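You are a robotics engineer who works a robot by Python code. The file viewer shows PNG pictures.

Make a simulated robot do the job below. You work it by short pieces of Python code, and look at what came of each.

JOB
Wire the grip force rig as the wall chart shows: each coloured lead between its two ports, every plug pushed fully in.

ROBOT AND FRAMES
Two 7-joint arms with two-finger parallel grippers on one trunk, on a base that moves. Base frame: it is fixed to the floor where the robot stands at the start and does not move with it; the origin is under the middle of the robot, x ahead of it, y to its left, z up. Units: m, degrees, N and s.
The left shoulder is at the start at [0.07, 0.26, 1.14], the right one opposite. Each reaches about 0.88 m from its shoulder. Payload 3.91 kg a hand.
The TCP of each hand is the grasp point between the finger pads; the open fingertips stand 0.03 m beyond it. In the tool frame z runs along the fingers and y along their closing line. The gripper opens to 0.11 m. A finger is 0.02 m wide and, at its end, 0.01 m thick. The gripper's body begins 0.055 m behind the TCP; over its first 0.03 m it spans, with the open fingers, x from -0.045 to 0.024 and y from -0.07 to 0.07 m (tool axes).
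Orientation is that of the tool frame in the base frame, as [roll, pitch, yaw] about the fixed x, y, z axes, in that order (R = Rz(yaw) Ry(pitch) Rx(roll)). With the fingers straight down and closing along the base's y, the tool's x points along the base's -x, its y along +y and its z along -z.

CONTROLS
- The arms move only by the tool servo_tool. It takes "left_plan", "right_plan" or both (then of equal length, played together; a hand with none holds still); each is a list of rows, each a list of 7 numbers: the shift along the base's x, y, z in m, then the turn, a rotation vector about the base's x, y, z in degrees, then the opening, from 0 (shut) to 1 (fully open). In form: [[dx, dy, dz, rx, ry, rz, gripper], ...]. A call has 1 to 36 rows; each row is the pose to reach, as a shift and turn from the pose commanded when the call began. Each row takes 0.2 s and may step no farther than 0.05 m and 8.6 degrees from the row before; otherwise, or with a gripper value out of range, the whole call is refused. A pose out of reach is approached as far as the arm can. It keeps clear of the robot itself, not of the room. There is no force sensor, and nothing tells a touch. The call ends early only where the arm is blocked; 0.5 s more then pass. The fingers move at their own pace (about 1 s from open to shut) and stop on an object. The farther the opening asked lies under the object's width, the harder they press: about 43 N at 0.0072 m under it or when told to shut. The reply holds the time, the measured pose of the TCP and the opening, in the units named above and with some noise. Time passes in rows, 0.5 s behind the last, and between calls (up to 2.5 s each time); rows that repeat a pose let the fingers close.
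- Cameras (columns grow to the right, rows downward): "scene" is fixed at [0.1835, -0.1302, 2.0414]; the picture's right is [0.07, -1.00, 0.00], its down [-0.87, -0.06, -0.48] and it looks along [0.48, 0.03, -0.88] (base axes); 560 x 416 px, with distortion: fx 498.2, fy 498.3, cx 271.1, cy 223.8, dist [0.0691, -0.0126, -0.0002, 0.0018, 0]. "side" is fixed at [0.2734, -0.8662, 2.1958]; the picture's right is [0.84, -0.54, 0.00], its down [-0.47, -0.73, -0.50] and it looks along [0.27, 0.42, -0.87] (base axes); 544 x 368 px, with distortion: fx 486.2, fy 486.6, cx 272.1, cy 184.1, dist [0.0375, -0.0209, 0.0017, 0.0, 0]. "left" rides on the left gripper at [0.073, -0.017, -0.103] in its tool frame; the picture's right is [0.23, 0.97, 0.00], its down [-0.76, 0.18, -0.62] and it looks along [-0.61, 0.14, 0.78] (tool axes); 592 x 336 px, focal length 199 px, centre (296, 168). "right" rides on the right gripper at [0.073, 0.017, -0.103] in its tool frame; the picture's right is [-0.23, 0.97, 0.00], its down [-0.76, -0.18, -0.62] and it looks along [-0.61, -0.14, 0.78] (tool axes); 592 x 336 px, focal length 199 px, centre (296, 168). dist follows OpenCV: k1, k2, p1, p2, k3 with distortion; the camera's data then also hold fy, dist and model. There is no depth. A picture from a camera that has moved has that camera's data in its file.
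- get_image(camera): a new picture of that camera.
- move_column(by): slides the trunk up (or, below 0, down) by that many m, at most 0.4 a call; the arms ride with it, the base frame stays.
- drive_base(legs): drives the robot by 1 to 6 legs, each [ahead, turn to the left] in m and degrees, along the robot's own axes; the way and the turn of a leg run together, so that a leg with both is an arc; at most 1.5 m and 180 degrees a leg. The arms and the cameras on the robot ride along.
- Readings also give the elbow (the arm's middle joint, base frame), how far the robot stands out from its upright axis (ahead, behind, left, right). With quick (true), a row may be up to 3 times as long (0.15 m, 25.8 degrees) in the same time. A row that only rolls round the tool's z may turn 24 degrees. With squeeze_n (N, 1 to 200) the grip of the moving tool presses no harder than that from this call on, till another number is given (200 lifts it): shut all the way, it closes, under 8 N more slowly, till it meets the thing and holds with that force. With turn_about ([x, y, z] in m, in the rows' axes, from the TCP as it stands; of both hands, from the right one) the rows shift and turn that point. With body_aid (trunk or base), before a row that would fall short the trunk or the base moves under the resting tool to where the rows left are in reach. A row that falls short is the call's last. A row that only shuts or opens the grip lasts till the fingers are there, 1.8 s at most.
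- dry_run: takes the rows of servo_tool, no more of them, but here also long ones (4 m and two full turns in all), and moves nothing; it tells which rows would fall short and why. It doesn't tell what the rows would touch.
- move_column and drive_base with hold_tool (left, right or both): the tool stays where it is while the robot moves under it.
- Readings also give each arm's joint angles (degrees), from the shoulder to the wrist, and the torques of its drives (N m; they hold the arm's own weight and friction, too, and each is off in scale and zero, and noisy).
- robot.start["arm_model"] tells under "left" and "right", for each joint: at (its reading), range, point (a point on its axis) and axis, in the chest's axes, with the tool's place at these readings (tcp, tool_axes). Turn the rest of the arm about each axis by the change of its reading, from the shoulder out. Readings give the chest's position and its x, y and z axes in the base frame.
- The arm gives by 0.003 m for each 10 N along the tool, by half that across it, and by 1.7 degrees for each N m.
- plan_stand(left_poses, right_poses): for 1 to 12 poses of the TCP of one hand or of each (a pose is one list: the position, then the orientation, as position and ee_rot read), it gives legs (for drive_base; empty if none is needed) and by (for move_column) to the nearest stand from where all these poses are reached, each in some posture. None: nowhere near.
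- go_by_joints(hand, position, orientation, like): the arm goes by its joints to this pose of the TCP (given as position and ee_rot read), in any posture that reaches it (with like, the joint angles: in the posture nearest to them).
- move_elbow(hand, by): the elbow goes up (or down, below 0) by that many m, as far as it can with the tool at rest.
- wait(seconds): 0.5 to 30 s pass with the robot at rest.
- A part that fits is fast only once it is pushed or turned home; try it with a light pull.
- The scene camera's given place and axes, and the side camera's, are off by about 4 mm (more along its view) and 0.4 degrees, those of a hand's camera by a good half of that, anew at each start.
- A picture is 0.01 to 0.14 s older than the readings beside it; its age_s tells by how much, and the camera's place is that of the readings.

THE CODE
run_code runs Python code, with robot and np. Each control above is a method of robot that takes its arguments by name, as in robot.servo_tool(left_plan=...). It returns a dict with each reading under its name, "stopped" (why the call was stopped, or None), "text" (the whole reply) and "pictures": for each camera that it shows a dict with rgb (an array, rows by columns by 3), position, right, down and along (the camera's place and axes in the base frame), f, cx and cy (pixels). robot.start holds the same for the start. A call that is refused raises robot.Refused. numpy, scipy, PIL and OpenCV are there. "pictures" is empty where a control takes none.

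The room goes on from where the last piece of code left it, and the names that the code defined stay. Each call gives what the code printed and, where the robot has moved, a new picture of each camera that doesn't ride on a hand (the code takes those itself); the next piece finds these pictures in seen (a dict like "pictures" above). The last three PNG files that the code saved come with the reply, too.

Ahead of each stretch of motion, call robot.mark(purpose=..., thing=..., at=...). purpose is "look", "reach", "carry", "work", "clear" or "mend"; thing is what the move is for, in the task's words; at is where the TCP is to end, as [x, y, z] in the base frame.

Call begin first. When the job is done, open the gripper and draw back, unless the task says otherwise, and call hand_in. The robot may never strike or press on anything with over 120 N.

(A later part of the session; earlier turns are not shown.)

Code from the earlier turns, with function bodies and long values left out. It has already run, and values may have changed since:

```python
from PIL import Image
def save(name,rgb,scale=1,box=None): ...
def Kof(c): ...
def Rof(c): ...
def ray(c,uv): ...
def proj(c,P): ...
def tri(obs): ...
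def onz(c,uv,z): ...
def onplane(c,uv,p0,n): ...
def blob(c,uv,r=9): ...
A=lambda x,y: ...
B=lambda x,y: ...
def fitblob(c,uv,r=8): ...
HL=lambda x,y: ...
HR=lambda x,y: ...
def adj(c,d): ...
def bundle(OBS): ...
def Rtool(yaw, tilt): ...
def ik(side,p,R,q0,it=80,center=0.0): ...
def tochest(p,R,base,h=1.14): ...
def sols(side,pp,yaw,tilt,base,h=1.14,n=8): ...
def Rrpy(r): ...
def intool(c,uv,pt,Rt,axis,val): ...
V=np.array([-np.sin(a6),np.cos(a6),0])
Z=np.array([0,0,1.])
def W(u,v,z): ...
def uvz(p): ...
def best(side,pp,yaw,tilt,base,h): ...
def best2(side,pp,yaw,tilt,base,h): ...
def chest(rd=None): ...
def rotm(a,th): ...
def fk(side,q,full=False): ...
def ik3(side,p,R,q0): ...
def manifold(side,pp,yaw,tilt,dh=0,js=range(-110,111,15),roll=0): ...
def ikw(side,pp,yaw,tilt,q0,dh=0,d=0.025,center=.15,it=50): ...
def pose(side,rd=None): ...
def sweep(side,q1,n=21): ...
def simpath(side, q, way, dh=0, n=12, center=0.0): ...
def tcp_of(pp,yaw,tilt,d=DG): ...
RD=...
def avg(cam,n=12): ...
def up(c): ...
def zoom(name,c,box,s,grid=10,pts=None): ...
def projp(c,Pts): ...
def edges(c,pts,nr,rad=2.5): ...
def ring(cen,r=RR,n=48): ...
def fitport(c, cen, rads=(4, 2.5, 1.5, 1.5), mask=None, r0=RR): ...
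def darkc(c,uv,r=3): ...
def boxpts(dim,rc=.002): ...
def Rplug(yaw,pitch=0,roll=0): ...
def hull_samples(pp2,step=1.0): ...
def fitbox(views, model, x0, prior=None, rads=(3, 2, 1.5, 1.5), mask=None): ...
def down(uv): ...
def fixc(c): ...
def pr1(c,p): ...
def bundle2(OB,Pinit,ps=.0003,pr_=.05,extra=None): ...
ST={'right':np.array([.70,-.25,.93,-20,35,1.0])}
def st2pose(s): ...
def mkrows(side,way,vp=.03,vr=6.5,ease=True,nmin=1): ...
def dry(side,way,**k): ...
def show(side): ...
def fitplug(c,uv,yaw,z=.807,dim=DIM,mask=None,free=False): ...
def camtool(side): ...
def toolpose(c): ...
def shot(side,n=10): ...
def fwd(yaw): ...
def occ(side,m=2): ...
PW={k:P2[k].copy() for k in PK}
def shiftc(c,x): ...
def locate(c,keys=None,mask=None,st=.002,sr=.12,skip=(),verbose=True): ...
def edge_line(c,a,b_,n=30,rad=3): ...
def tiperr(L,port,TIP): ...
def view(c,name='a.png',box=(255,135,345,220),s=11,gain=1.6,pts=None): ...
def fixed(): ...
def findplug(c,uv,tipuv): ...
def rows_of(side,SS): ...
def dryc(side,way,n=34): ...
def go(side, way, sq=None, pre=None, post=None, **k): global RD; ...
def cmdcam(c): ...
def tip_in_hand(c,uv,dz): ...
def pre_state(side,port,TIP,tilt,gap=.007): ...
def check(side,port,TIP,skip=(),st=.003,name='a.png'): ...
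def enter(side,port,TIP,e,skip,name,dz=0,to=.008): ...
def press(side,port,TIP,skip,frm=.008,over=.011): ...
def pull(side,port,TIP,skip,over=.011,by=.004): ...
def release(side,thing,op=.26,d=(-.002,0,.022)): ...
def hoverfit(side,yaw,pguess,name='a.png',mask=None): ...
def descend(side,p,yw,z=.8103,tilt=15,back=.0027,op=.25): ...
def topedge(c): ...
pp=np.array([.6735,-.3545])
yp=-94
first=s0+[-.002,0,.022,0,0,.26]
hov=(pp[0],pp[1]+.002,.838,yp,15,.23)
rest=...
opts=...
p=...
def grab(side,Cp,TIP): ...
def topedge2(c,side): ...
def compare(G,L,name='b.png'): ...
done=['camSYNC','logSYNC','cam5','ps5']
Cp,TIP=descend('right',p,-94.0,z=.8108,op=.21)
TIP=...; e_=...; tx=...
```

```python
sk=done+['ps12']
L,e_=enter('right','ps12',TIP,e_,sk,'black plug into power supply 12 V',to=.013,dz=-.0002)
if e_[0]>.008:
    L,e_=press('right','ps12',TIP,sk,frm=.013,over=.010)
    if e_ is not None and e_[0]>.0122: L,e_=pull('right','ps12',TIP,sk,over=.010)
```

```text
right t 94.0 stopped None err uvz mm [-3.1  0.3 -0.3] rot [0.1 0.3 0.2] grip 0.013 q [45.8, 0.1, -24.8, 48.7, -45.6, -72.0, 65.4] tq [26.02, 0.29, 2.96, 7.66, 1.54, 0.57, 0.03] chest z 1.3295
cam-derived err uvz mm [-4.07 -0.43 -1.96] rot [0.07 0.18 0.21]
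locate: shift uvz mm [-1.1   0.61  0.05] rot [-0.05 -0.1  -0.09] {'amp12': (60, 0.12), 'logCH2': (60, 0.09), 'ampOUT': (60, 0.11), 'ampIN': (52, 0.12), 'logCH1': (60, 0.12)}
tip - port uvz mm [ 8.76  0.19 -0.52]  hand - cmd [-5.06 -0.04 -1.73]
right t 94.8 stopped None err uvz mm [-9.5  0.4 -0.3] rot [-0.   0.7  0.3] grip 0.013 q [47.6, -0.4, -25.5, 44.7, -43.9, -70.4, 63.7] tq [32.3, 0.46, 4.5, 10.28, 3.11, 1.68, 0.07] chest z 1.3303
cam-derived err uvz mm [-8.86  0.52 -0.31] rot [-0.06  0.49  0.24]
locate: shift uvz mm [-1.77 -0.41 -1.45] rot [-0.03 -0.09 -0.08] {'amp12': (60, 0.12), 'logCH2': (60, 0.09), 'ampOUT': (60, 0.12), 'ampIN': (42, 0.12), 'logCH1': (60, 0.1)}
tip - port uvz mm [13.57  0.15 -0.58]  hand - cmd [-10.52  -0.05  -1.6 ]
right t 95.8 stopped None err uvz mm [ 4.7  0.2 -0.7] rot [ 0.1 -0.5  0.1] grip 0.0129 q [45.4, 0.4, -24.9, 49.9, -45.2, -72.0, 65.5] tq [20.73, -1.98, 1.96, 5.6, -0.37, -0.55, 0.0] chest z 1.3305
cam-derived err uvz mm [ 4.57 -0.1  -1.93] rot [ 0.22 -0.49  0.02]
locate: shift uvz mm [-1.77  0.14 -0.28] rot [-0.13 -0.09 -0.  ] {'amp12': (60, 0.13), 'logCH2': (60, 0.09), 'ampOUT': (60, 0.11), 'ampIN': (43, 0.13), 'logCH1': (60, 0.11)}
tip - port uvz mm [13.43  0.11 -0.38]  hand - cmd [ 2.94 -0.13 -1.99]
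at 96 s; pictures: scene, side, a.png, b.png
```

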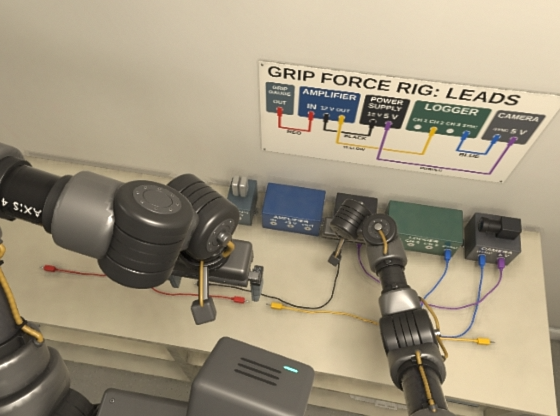

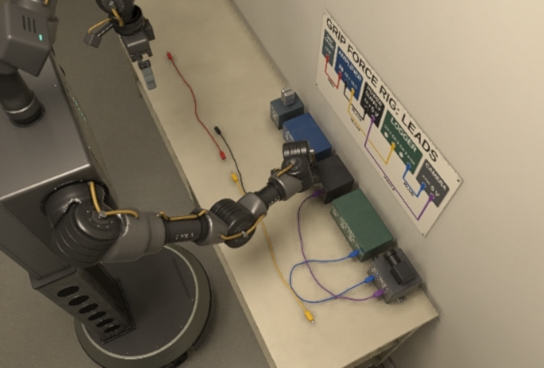

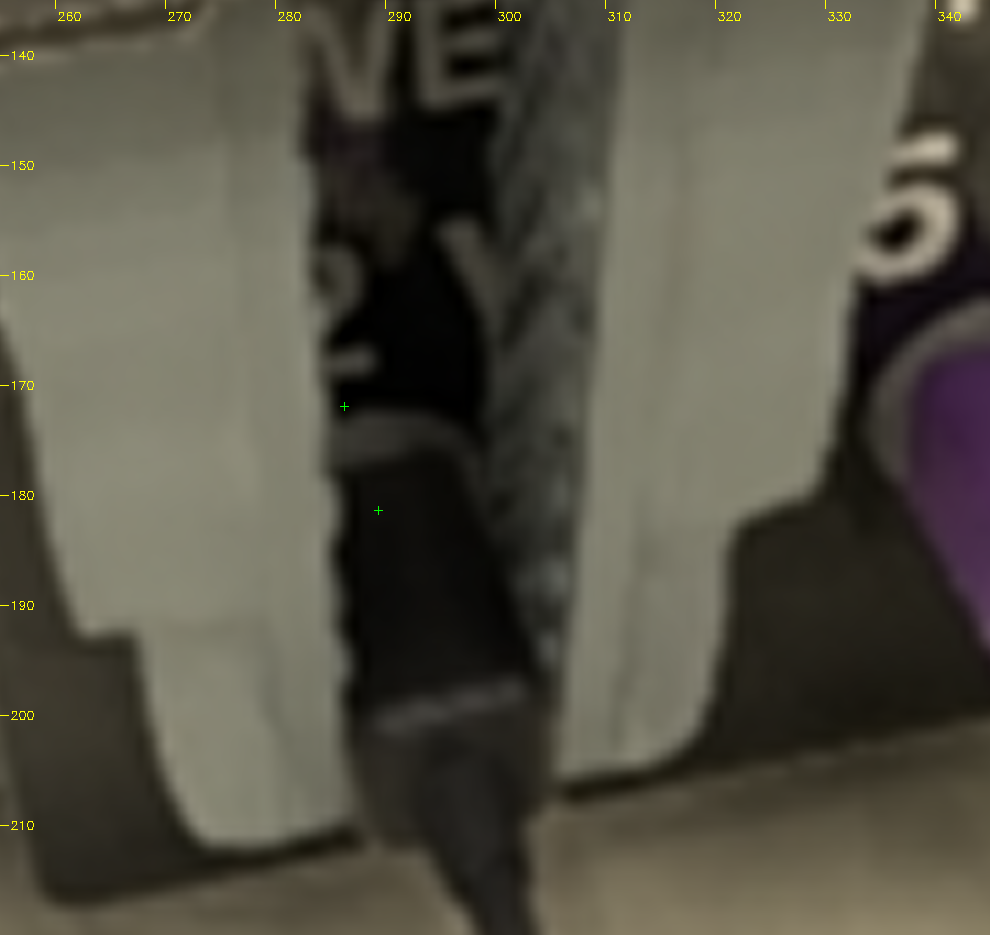

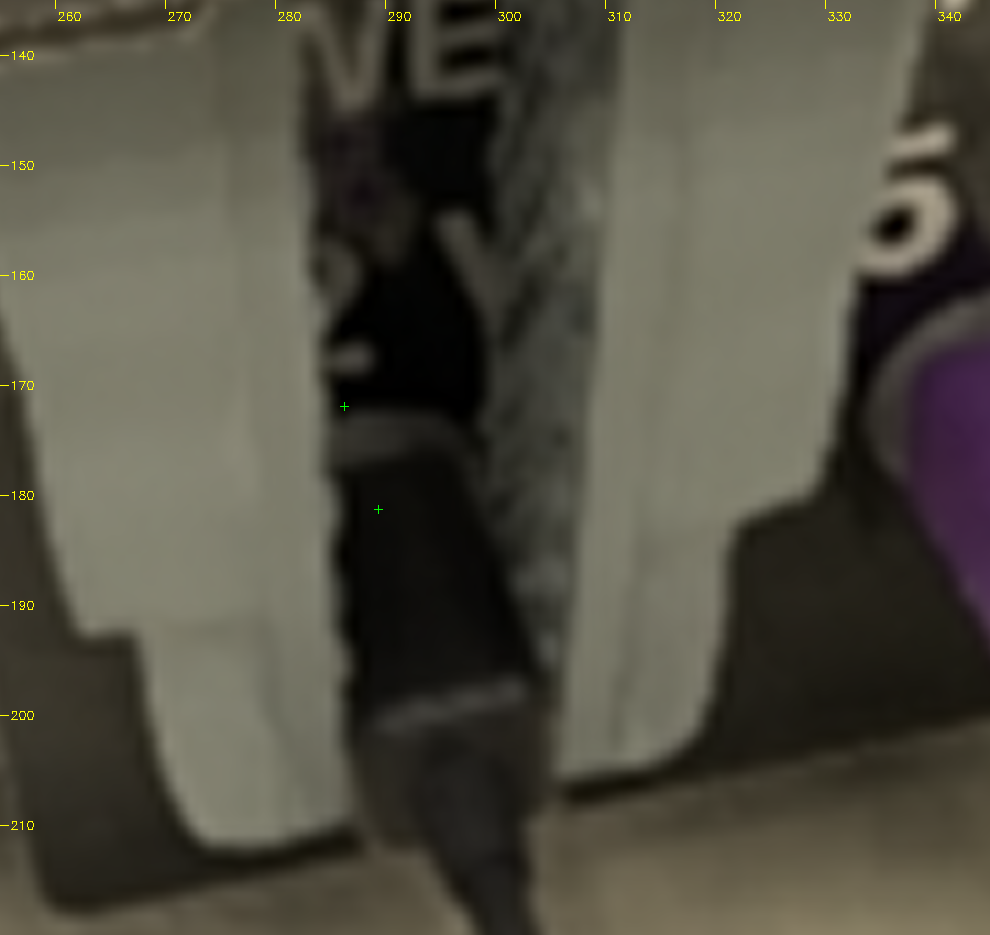

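```python
scA,sdA=fixed()
i1=zoom(None,scA,(230,275,370,335),8);i2=zoom(None,scA,(400,300,540,360),8);Image.fromarray(np.vstack([i1,i2])).save('a.png')
zoom('b.png',sdA,(200,110,400,330),5)
print(findplug(scA,(483.5,340.6),(494,342.5)),findplug(sdA,(309.2,315),(313.5,323)))
pp=np.array([.6235,-.5565]);yp=-97;vc=PW['logCH2']@V
s0=ST['right'].copy();first=s0+[-.002,0,.022,0,0,.26]
hov=(pp[0],pp[1]+.002,.838,yp,15,.25)
rest=[(pp[0],pp[1],.81,yp,15,.25),(.625,-.553,.84,-93,15,0),(.67,-.48,.872,-62,15,0),(.75,-.39,.872,-22,15,0),(.79,vc-.001,.853,-7,15,0),(.805,vc,.843,-6,15,0),(.84,vc,.843,-6,15,0)]
opts=([(.785,-.24,.872,-22,15,.25),(.70,-.42,.862,-65,15,.25)],[(.79,-.25,.872,-30,12,.25),(.73,-.42,.86,-80,12,.25)],[(.78,-.24,.872,-12,18,.25),(.68,-.43,.86,-50,18,.25)])
for mid in opts: print(dryc('right',[first]+mid+[hov]+rest)[:230])
```

```text
(array([ 0.6229, -0.5556,  0.8078]), np.float64(-93.57892195495191)) (array([ 0.6232, -0.5556,  0.8078]), np.float64(-90.08802403316894))
every row is in reach
every row is in reach
every row is in reach
at 96 s; pictures: scene, side, a.png, b.png
```

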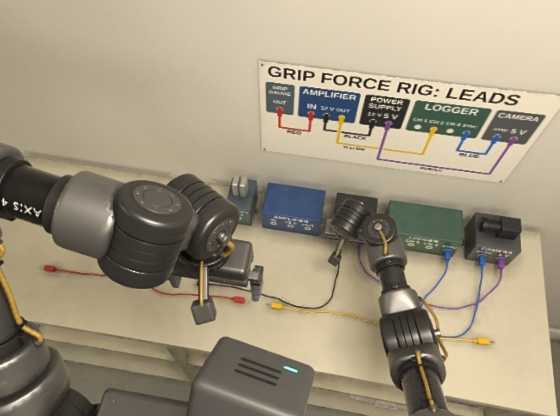

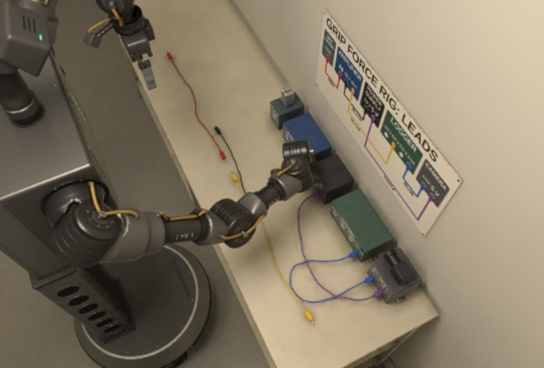

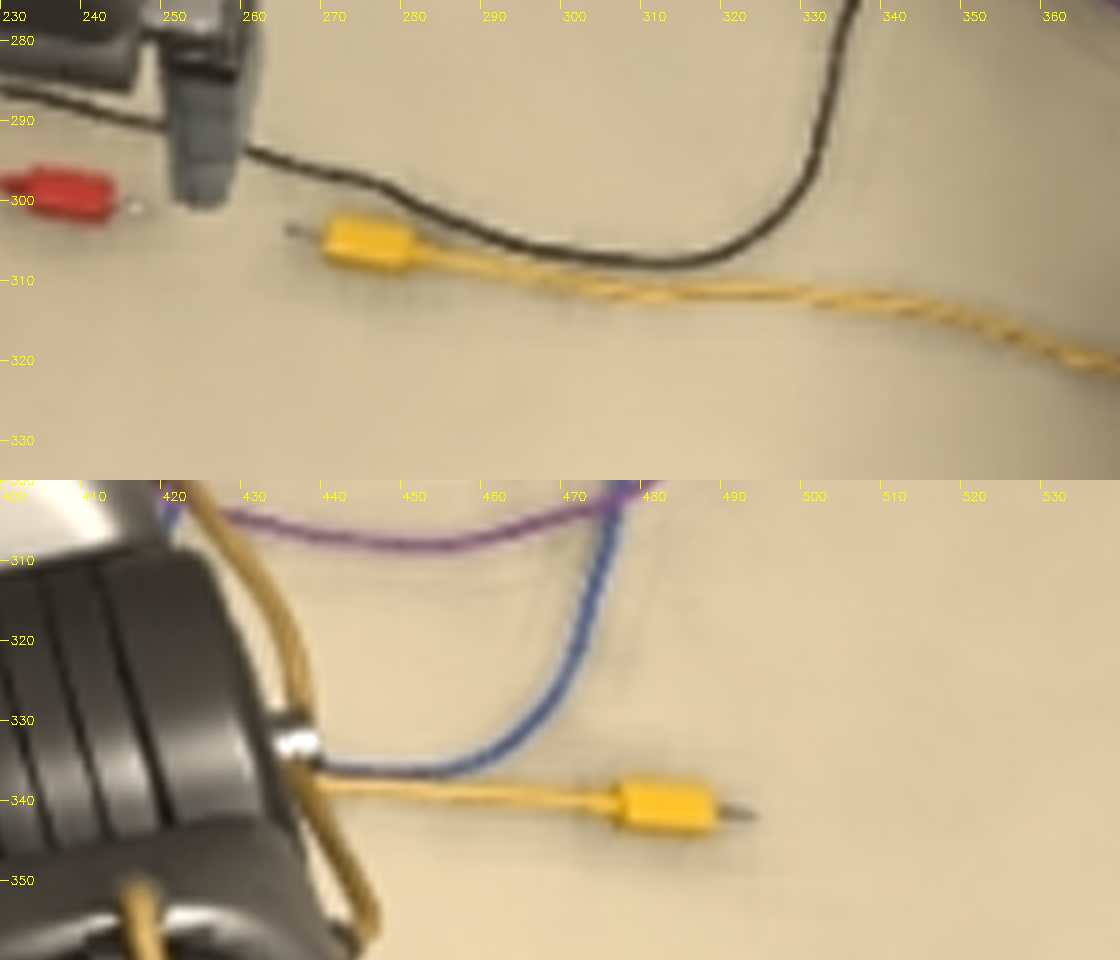

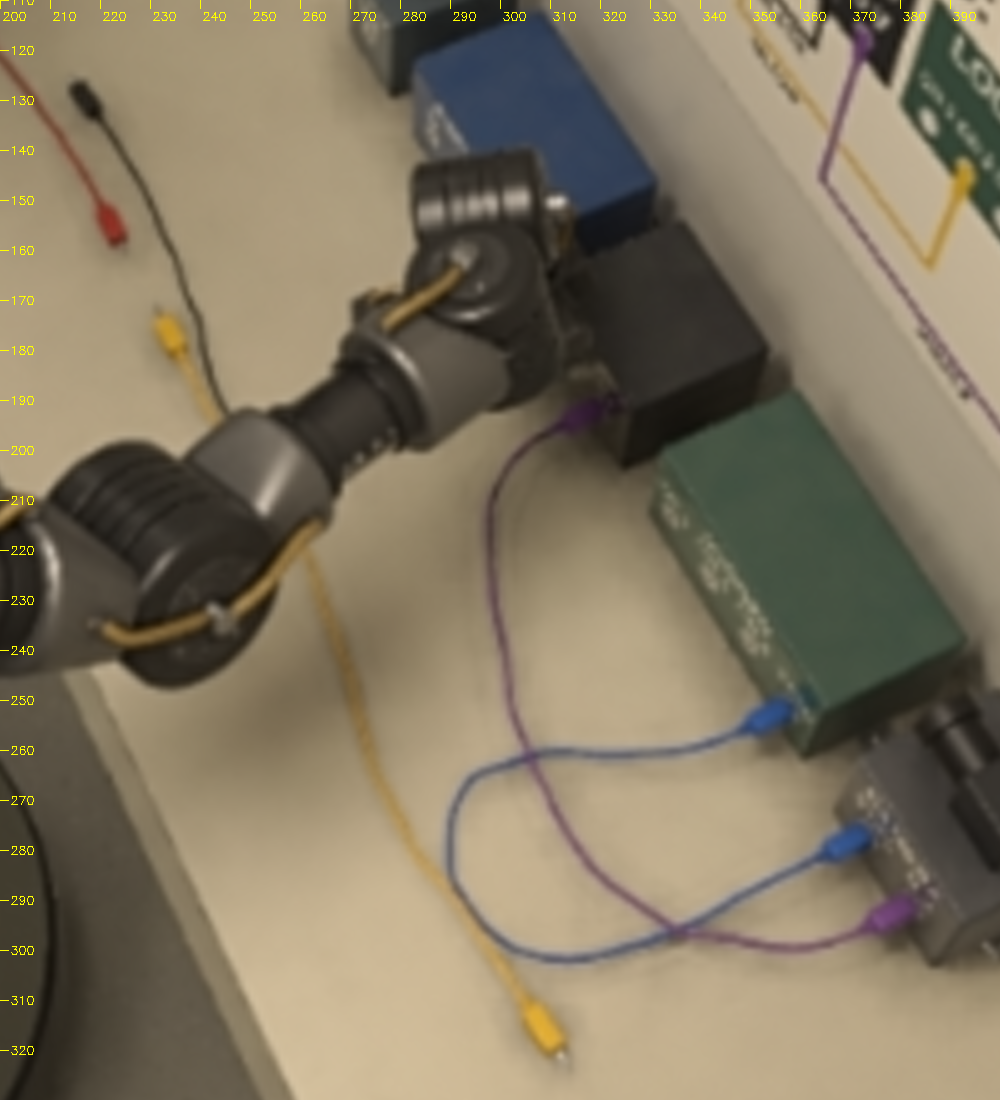

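```python
done.append('ps12')
release('right','black plug in power supply 12 V',op=.24)
robot.mark(purpose='reach',thing='yellow lead, right plug',at=st2pose(np.array(rest[0]))[0].tolist())
hov=(pp[0],pp[1]+.002,.838,-95,15,.25)
tx=dry('right',opts[0]+[hov]);print(tx)
if 'short' not in tx[1]:
    go('right',opts[0]+[hov]);C,p,yw=hoverfit('right',-95,pp);zoom('b.png',C,(0,0,592,336),2,50)
```

```text
right t 97.1 stopped None err uvz mm [ 0.2 -0.5 -0.4] rot [ 0.1 -0.  -0.1] grip 0.0257 q [45.1, -0.5, -20.1, 53.2, -50.2, -77.3, 67.2] tq [22.76, -2.96, 1.95, 6.48, 0.36, 0.24, -0.02] chest z 1.3298
(16, 'every row is in reach')
right t 100.8 stopped None err uvz mm [ 0.   0.3 -1.7] rot [ 0.2 -0.   0. ] grip 0.0271 q [15.4, 11.6, 24.5, 89.9, -38.7, -105.0, 99.6] tq [12.56, 7.58, 0.58, 7.11, 0.22, -0.03, 0.05] chest z 1.3285
cam-derived err uvz mm [-1.35 -1.2  -2.68] rot [ 0.17  0.04 -0.04]
fit [  0.5634  -0.617  -92.1888   0.8107] 0.18 px [293.6887 217.5712] plug uv [ 0.6245 -0.5571  0.8078] in tool [0.0051 0.001  0.0523]
at 101 s; pictures: scene, side, a.png, b.png
```

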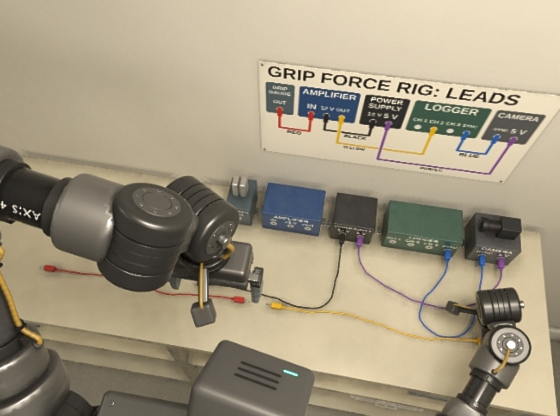

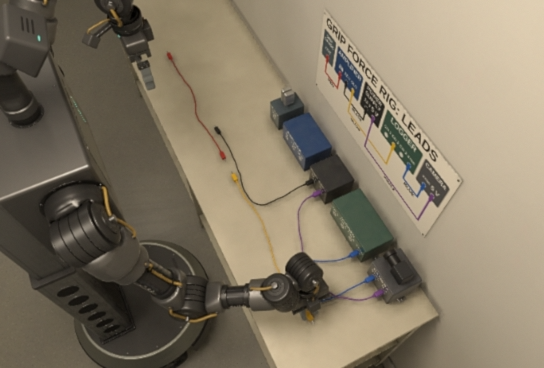

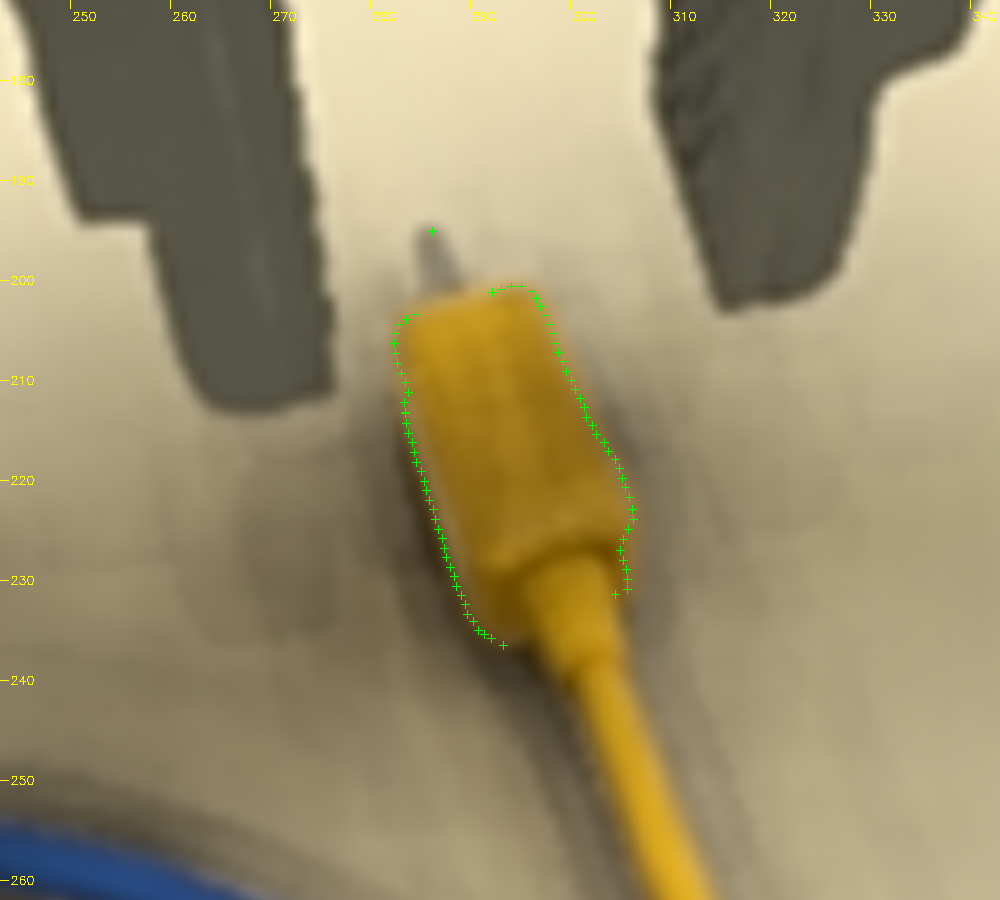

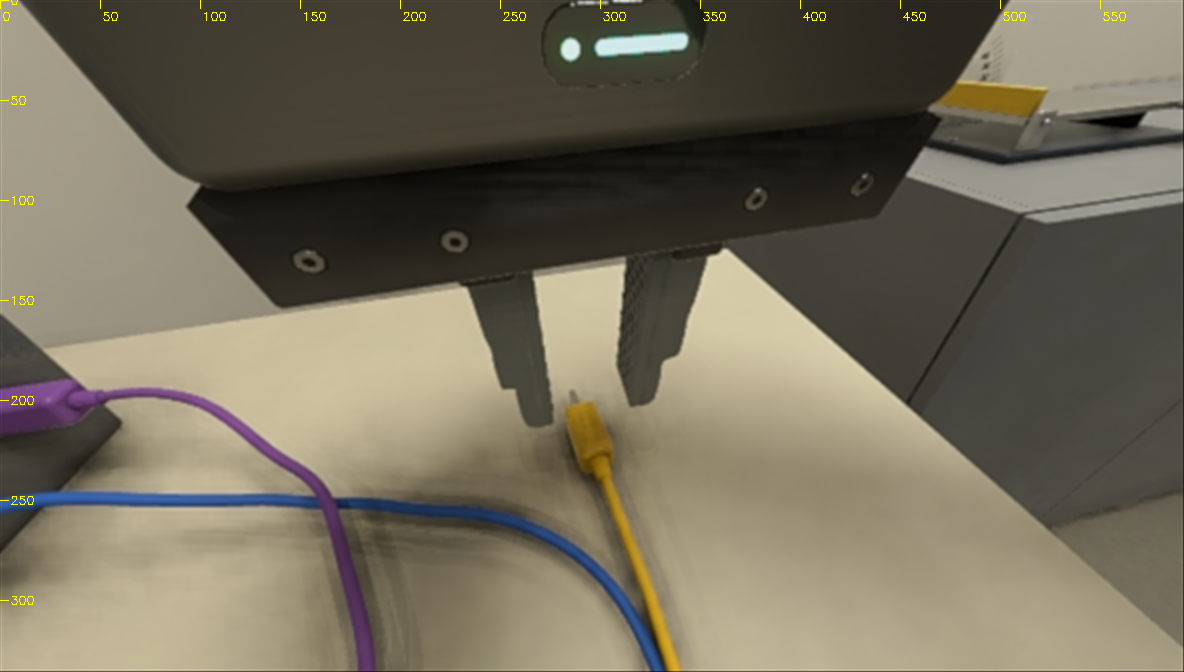

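```python
Cp,TIP=descend('right',p,-92.8,z=.8114,op=.25,back=.0032)
if abs(TIP[0]+.028)<.002:
    G,TIP=grab('right',Cp,TIP)
    sp=pre_state('right','logCH2',TIP,15,gap=.007)+[0,-.0005,.0004,0,0,0]
    way=[(.622,-.553,.842,-91,15,0),(.67,-.48,.872,-62,15,0),(.75,-.39,.872,-22,15,0),(.79,sp[1]-.001,.853,-7,15,0),sp]
    tx=dryc('right',way+[sp+[.032,0,0,0,0,0]]);print(tx,sp)
    if 'short' not in tx and RD['right_grip_width']>.011:
        robot.mark(purpose='carry',thing='yellow lead to logger CH 2',at=st2pose(sp)[0].tolist())
        go('right',way);L,e_=check('right','logCH2',TIP,skip=done);compare(G,L);zoom('c.png',L,(0,100,592,336),2,50,pts=L['E'])
        print('pin tip px predicted',projp(L,L['tp']+L['tR']@TIP+.001*Z))
```

```text
right t 102.0 stopped None err uvz mm [0.1 0.9 0.4] rot [ 0.   0.1 -0.3] grip 0.0271 q [14.1, 13.8, 20.6, 86.0, -38.2, -99.7, 101.4] tq [12.2, 7.58, 1.36, 7.01, 0.22, 0.08, 0.01] chest z 1.3285
cam-derived err uvz mm [ 0.38 -0.1  -1.28] rot [-0.05  0.14 -0.31]
fit [  0.5633  -0.6133 -91.2332   0.8128] 0.41 px [293.6551 194.762 ] plug uv [ 0.6238 -0.5562  0.8078] in tool [-0.0014 -0.0006  0.0265]
dz est mm -0.49
centre in tool [-0.0015 -0.0007  0.0266] virtual tip [-0.0275 -0.0007  0.0336]
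right t 103.0 stopped None err uvz mm [0.  0.8 0.2] rot [0.  0.2 0. ] grip 0.0129 q [14.0, 13.8, 20.7, 86.0, -38.4, -99.6, 101.0] tq [13.0, 7.33, 1.37, 6.64, 0.21, -0.01, 0.01] chest z 1.3285
cam-derived err uvz mm [ 0.53  1.06 -1.06] rot [0.09 0.28 0.09]
shift on closing px 0.31 grip 0.0129
every row is in reach [ 0.806  -0.3658  0.8446 -6.     15.      0.    ]
right t 106.9 stopped None err uvz mm [ 0.  -0.9 -1.1] rot [0.1 0.1 0. ] grip 0.0129 q [37.1, 10.3, 0.0, 60.4, -53.7, -78.0, 49.0] tq [20.08, 2.82, 1.92, 7.11, 0.1, 0.16, 0.08] chest z 1.3287
cam-derived err uvz mm [-0.42 -0.35 -2.34] rot [0.01 0.01 0.09]
locate: shift uvz mm [-0.4  -0.24  0.2 ] rot [-0.03 -0.02 -0.02] {'logCH1': (60, 0.11), 'logCH3': (28, 0.09), 'logCH2': (18, 0.11)}
tip - port uvz mm [-6.39  0.46 -0.78]  hand - cmd [-0.8  -0.67 -2.09]
pin tip px predicted [[286.4989 172.892 ]]
at 107 s; pictures: scene, side, a.png, b.png, c.png
```

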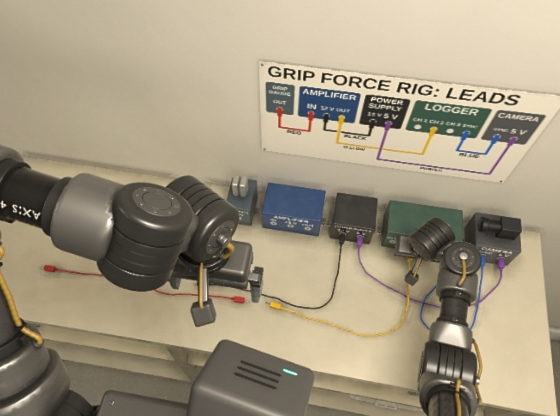

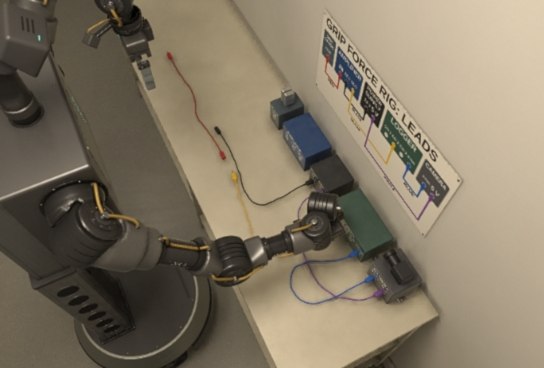

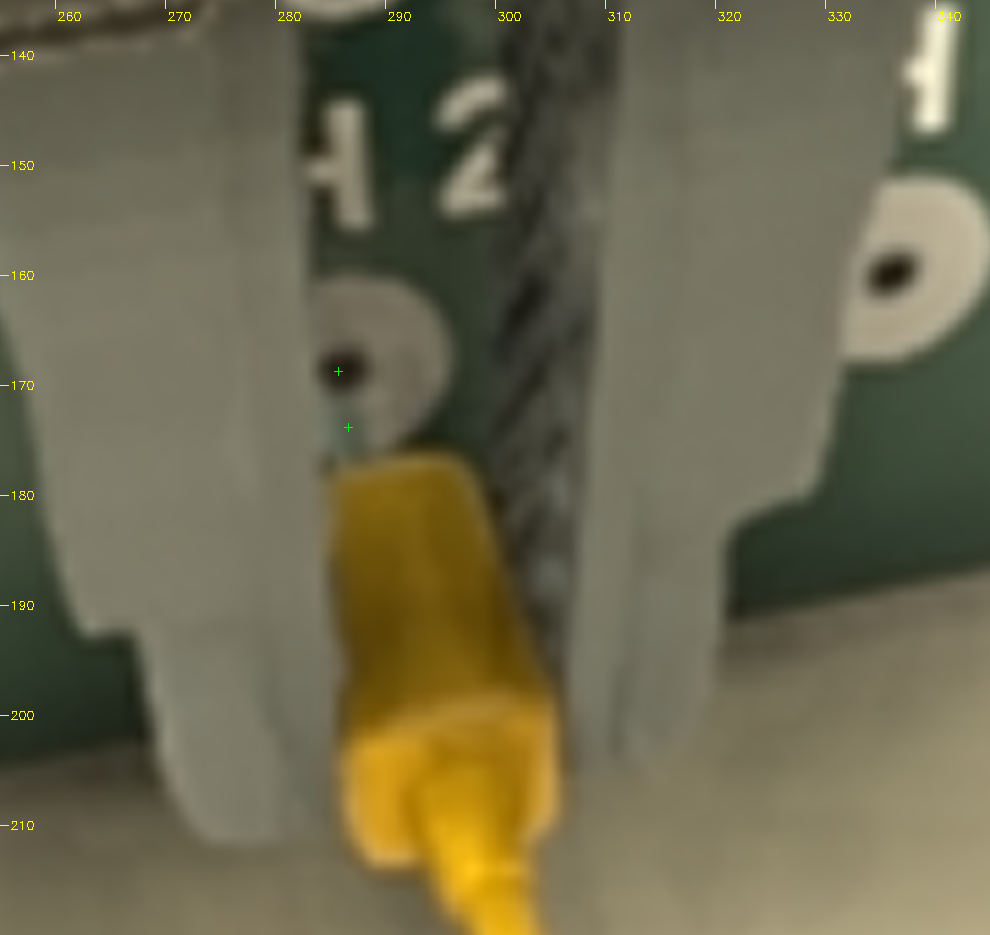

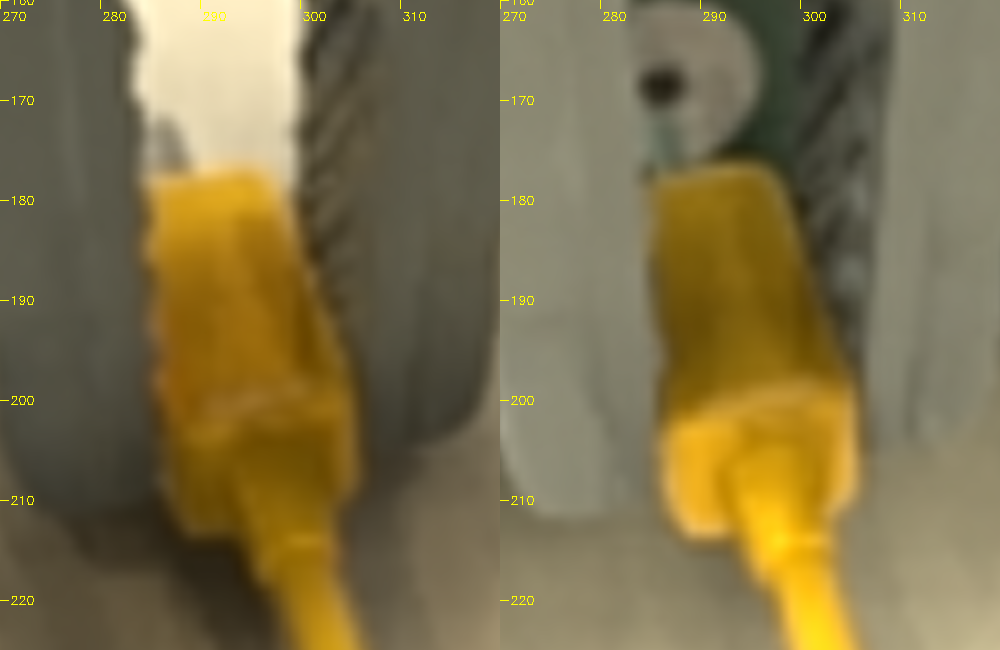

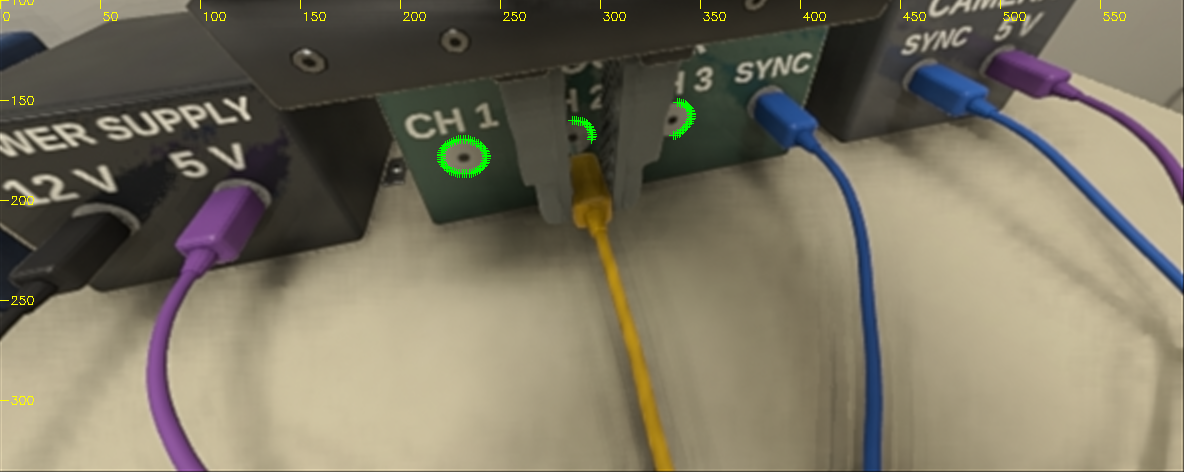

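```python
TIP=TIP+Rtool(0,15).T@np.array([.0008,0,.0007]);e_=tiperr(L,'logCH2',TIP);print(e_*1000)
sk=done+['logCH2']
L,e_=enter('right','logCH2',TIP,e_,sk,'yellow plug into logger CH 2',to=.008,dz=-.0001)
if e_[0]>.0042:
    L,e_=press('right','logCH2',TIP,sk,frm=.008,over=.010)
    if e_ is not None and e_[0]>.0122: L,e_=pull('right','logCH2',TIP,sk,over=.010)
```

```text
[-5.591   0.4642 -0.0846]
right t 108.2 stopped None err uvz mm [-0.7 -0.4 -0.7] rot [0.2 0.2 0.1] grip 0.0129 q [39.4, 10.8, -2.3, 56.3, -50.8, -75.9, 47.4] tq [21.71, 3.26, 2.28, 7.45, 0.55, 0.43, 0.09] chest z 1.3287
cam-derived err uvz mm [-1.49  0.6  -1.53] rot [0.01 0.07 0.08]
locate: shift uvz mm [-1.08 -1.27 -0.06] rot [ 0.03 -0.02 -0.05] {'logCH1': (60, 0.1), 'logCH3': (41, 0.13)}
tip - port uvz mm [ 6.21 -0.03  0.39]  hand - cmd [-2.56 -0.7  -1.56]
right t 109.2 stopped None err uvz mm [-10.3   0.1  -0.2] rot [-0.   0.8  0.3] grip 0.0129 q [42.0, 11.0, -4.4, 51.4, -48.1, -74.1, 45.4] tq [31.34, 3.63, 3.78, 10.91, 2.4, 2.51, 0.08] chest z 1.3305
cam-derived err uvz mm [-9.18 -0.14 -1.45] rot [0.03 0.81 0.16]
locate: shift uvz mm [-1.86 -0.61  0.15] rot [-0.06 -0.03  0.04] {'logCH1': (60, 0.1), 'logCH3': (54, 0.11)}
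tip - port uvz mm [12.87 -0.07  0.27]  hand - cmd [-10.98  -0.77  -1.23]
right t 110.2 stopped None err uvz mm [ 3.2  0.2 -0.7] rot [ 0.1 -0.2  0. ] grip 0.0129 q [39.9, 11.0, -3.1, 55.7, -49.6, -75.0, 46.9] tq [19.61, 2.22, 1.12, 5.75, -0.31, -0.13, -0.04] chest z 1.3294
cam-derived err uvz mm [ 4.01 -0.85 -1.52] rot [ 0.02 -0.3  -0.15]
locate: shift uvz mm [-1.52  0.25 -0.34] rot [-0.07 -0.03  0.04] {'logCH1': (60, 0.11), 'logCH3': (54, 0.11)}
tip - port uvz mm [12.88 -0.07  0.41]  hand - cmd [ 2.55 -0.63 -1.78]
at 110 s; pictures: scene, side, a.png, b.png
```

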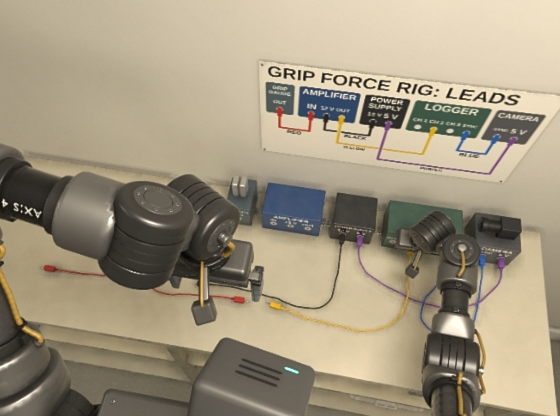

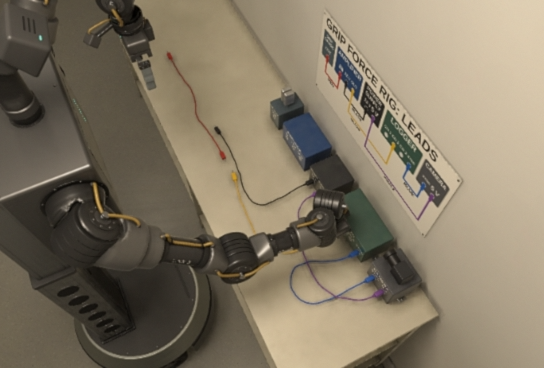

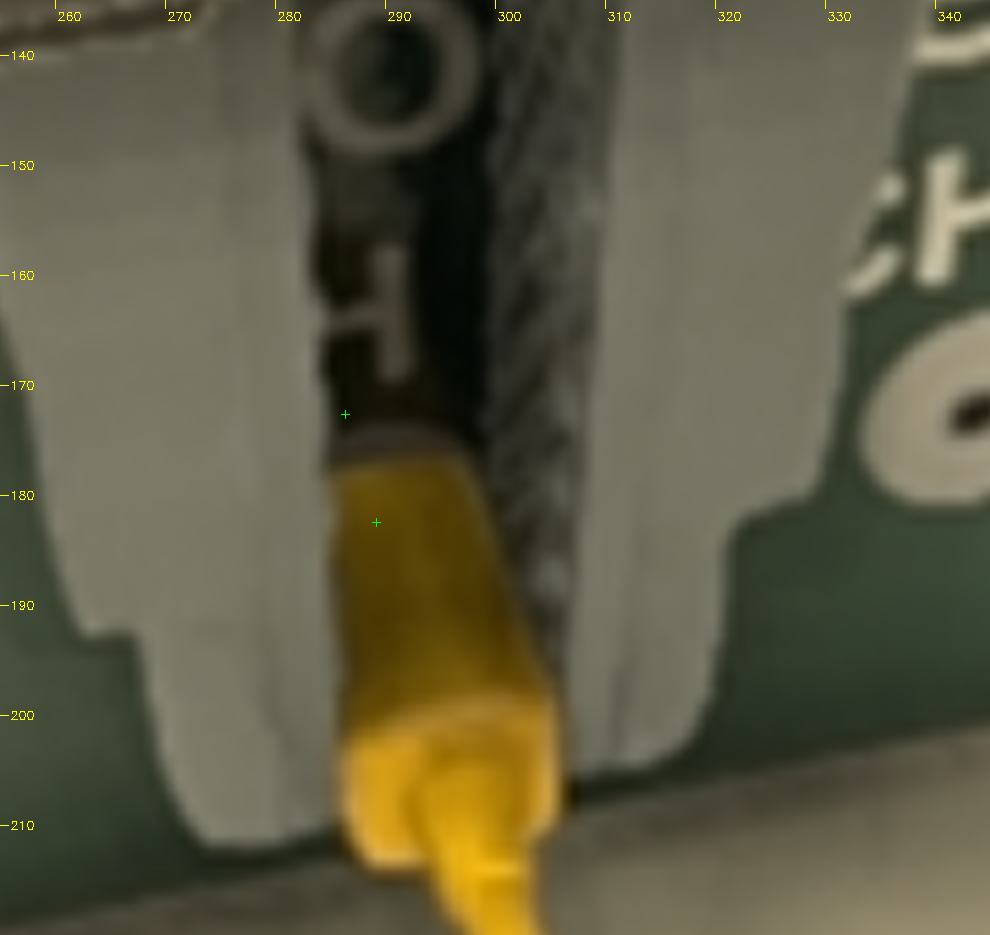

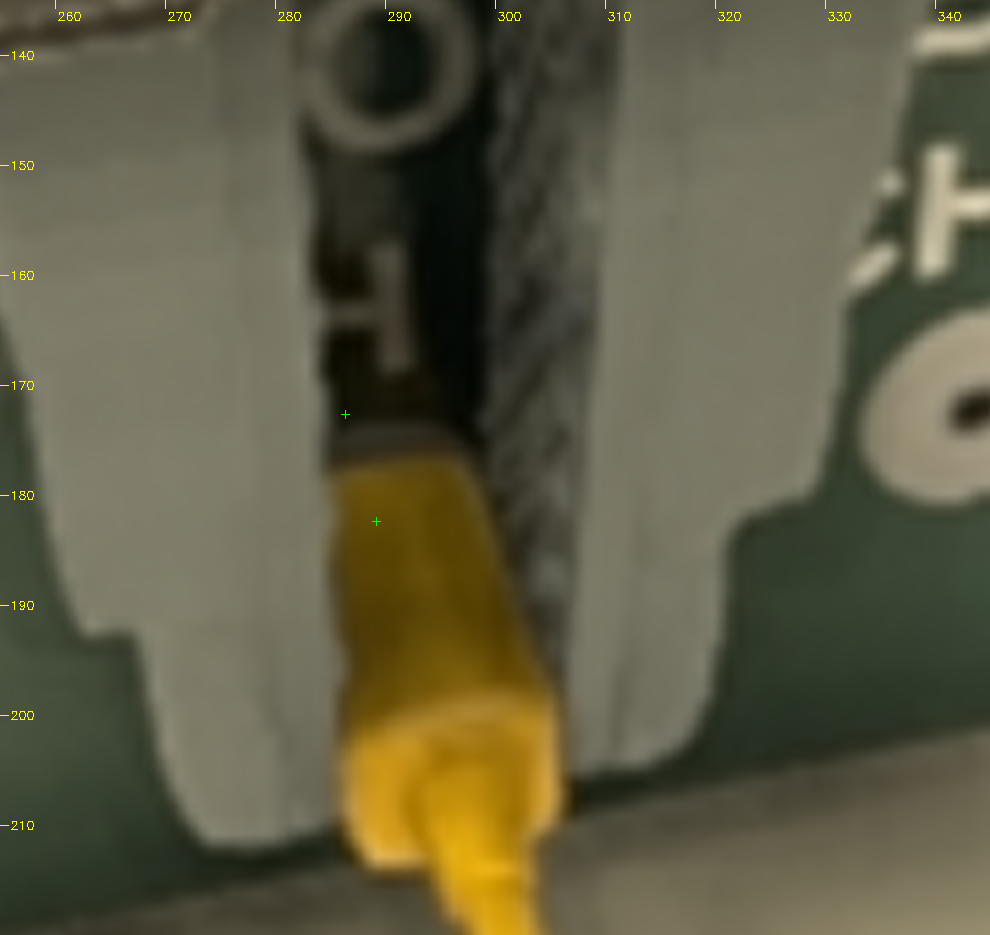

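```python
done.append('logCH2')
scA,sdA=fixed()
i1=zoom(None,scA,(230,275,350,335),9);i2=zoom(None,sdA,(190,140,310,215),9);Image.fromarray(np.vstack([i1,i2])).save('a.png')
print(findplug(scA,(276.5,306),(266.5,302.5)),findplug(sdA,(234.3,177.5),(232.5,171)))
pp=np.array([.622,-.045]);yp=68;vo=PW['ampOUT']@V
s0=ST['right'].copy();first=s0+[-.002,0,.022,0,0,.26]
hov=(pp[0],pp[1]-.002,.838,yp,15,.23)
rest=[(pp[0],pp[1],.81,yp,15,.23),(.628,-.044,.84,66,15,0),(.70,-.055,.868,42,15,0),(.78,-.08,.858,5,15,0),(.805,vo,.843,-6,15,0),(.84,vo,.843,-6,15,0)]
opts=([(.79,-.31,.872,15,15,.25),(.75,-.17,.862,55,13,.24)],[(.78,-.31,.872,15,15,.25),(.71,-.17,.862,50,15,.24)],[(.795,-.31,.872,25,12,.25),(.77,-.2,.862,62,12,.24)])
for mid in opts: print(dryc('right',[first]+mid+[hov]+rest)[:230])
```

```text
(array([ 0.6223, -0.0426,  0.8078]), np.float64(76.83887388233094)) (array([ 0.6219, -0.0419,  0.8078]), np.float64(71.93088120236855))
right hand would fall short: row 12, 13, 14, 15, 16, 17, 18, 19, 20, 21, 22, 23, 24, 25 (row 12: the arm would meet the robot's body; short by 0.022 m and 2.0 degrees; another posture of the arm reaches the last pose; with body_ai
right hand would fall short: row 9, 10, 11, 12, 13, 14, 15, 16, 17, 18, 19, 20, 21, 22, 23, 24, 25 (row 9: the arm would meet the robot's body; short by 0.033 m and 7.0 degrees; another posture of the arm reaches the last pose; wi
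right hand would fall short: row 13, 14, 15, 16, 17, 18, 19, 20, 21, 22, 23, 24, 25 (row 13: the arm would meet the robot's body; short by 0.039 m and 1.0 degrees; another posture of the arm reaches the last pose; with body_aid th
at 110 s; pictures: scene, side, a.png
```

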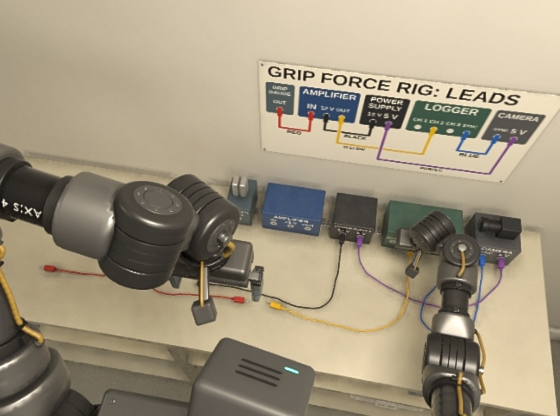

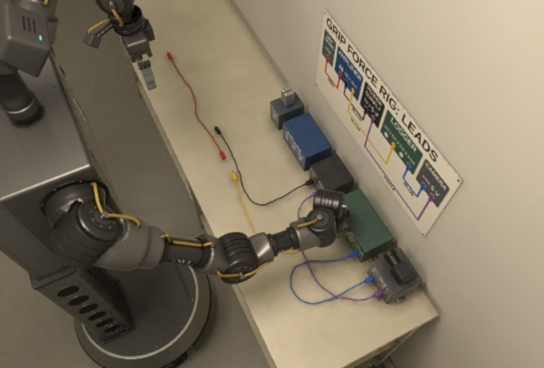

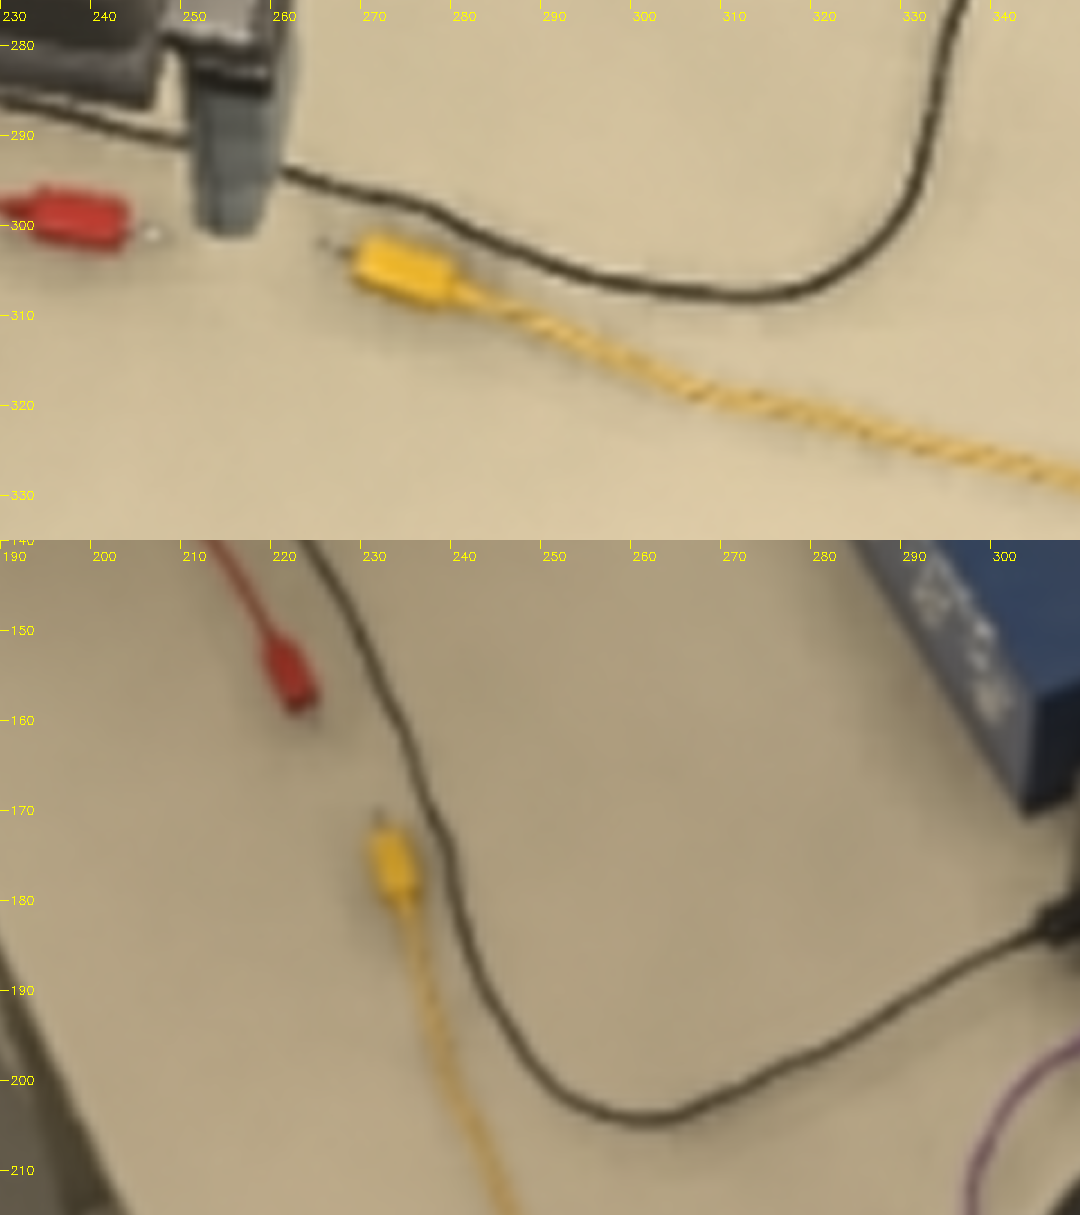

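```python
pp=np.array([.622,-.0423]);yp=71
hov=(pp[0],pp[1]-.002,.84,yp,10,.21)
rest=[(pp[0],pp[1],.812,yp,10,.21),(.628,-.044,.842,68,10,0),(.70,-.055,.868,42,10,0),(.78,-.08,.86,5,10,0),(.805,vo,.845,-6,10,0),(.84,vo,.845,-6,10,0)]
opts=([(.80,-.32,.868,5,22,.25),(.77,-.18,.86,40,25,.24)],[(.80,-.33,.868,25,20,.25),(.775,-.22,.86,60,22,.24)],[(.805,-.30,.868,0,12,.25),(.79,-.15,.86,25,10,.24),(.72,-.08,.85,60,12,.22)],
      [(.80,-.30,.868,-6,20,.25),(.77,-.12,.86,5,25,.24),(.69,-.06,.85,45,20,.22)],[(.80,-.34,.868,30,15,.25),(.775,-.25,.86,70,15,.24)],[(.795,-.30,.868,5,5,.25),(.76,-.15,.86,45,0,.24),(.68,-.07,.85,68,5,.22)])
for mid in opts: print(dryc('right',[first]+mid+[hov]+rest)[:200])
for o in manifold('right',(.622,-.044,.84),71,10,js=range(-130,-30,10)): print(o)
```

```text
every row is in reach
every row is in reach
every row is in reach
every row is in reach
right hand would fall short: row 16, 17, 18, 19, 20, 21, 22, 23, 24, 25, 26, 27, 28, 29, 30, 31, 32 (row 16: the arm would meet the robot's body; short by 0.033 m and 1.0 degrees; another posture of t
every row is in reach
(-130, 17, array([  85,   -5, -130,   84,  -41,   -4,  103]))
(-120, 21, array([  80,   -2, -120,   83,  -49,   -8,   97]))
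(-110, 24, array([  75,    1, -110,   81,  -58,  -13,   91]))
(-100, 19, array([  69,    2, -100,   79,  -65,  -18,   86]))
(-90, 12, array([ 64,   3, -90,  78, -72, -24,  81]))
(-80, 6, array([ 58,   3, -80,  76, -78, -31,  77]))
(-70, 0, array([ 53,   2, -70,  74, -84, -38,  73]))
(-40, 4, array([  40,   -6,  -40,   68,   80,   62, -117]))
at 110 s; pictures: scene, side
```

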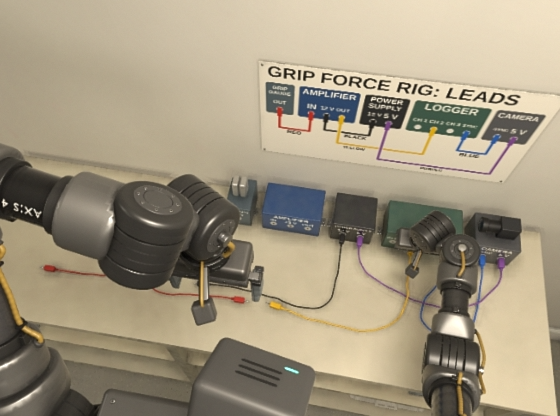

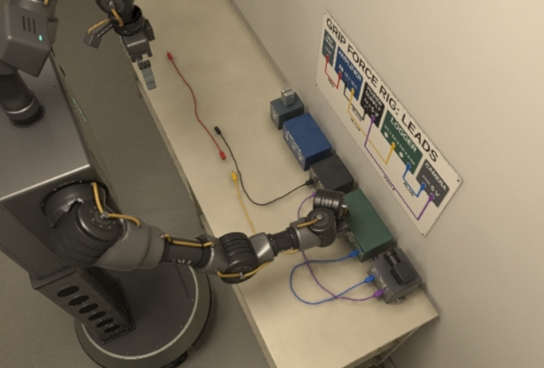

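```python
release('right','yellow plug in logger CH 2')
robot.mark(purpose='reach',thing='yellow lead, second plug',at=st2pose(np.array(rest[0]))[0].tolist())
for i in (0,2,3):
    tx=dry('right',opts[i]+[hov]);print(i,tx)
    if 'short' not in tx[1]:
        go('right',opts[i]+[hov]);C,p,yw=hoverfit('right',yp,pp);zoom('b.png',C,(0,0,592,336),2,50);break
```

```text
right t 111.5 stopped None err uvz mm [ 0.6 -0.1 -1.2] rot [ 0.1 -0.2  0. ] grip 0.0288 q [40.1, 10.0, 1.1, 58.9, -56.4, -79.6, 50.7] tq [21.75, 2.03, 1.77, 7.16, 0.12, 0.18, 0.08] chest z 1.3304
0 (16, 'every row is in reach')
right t 115.5 stopped None err uvz mm [ 0.3  0.3 -0.3] rot [0.1 0.1 0.1] grip 0.0235 q [52.3, 1.6, -68.6, 73.1, -83.7, -39.0, 71.1] tq [19.1, -3.88, 5.95, 4.26, 0.28, 0.06, -0.03] chest z 1.3303
cam-derived err uvz mm [-0.68 -1.44 -1.69] rot [0.17 0.03 0.09]
fit [ 0.6151 -0.1043 78.2017  0.8071] 0.34 px [293.124  214.5611] plug uv [ 0.6224 -0.0399  0.8078] in tool [0.0011 0.0006 0.0549]
at 115 s; pictures: scene, side, a.png, b.png
```

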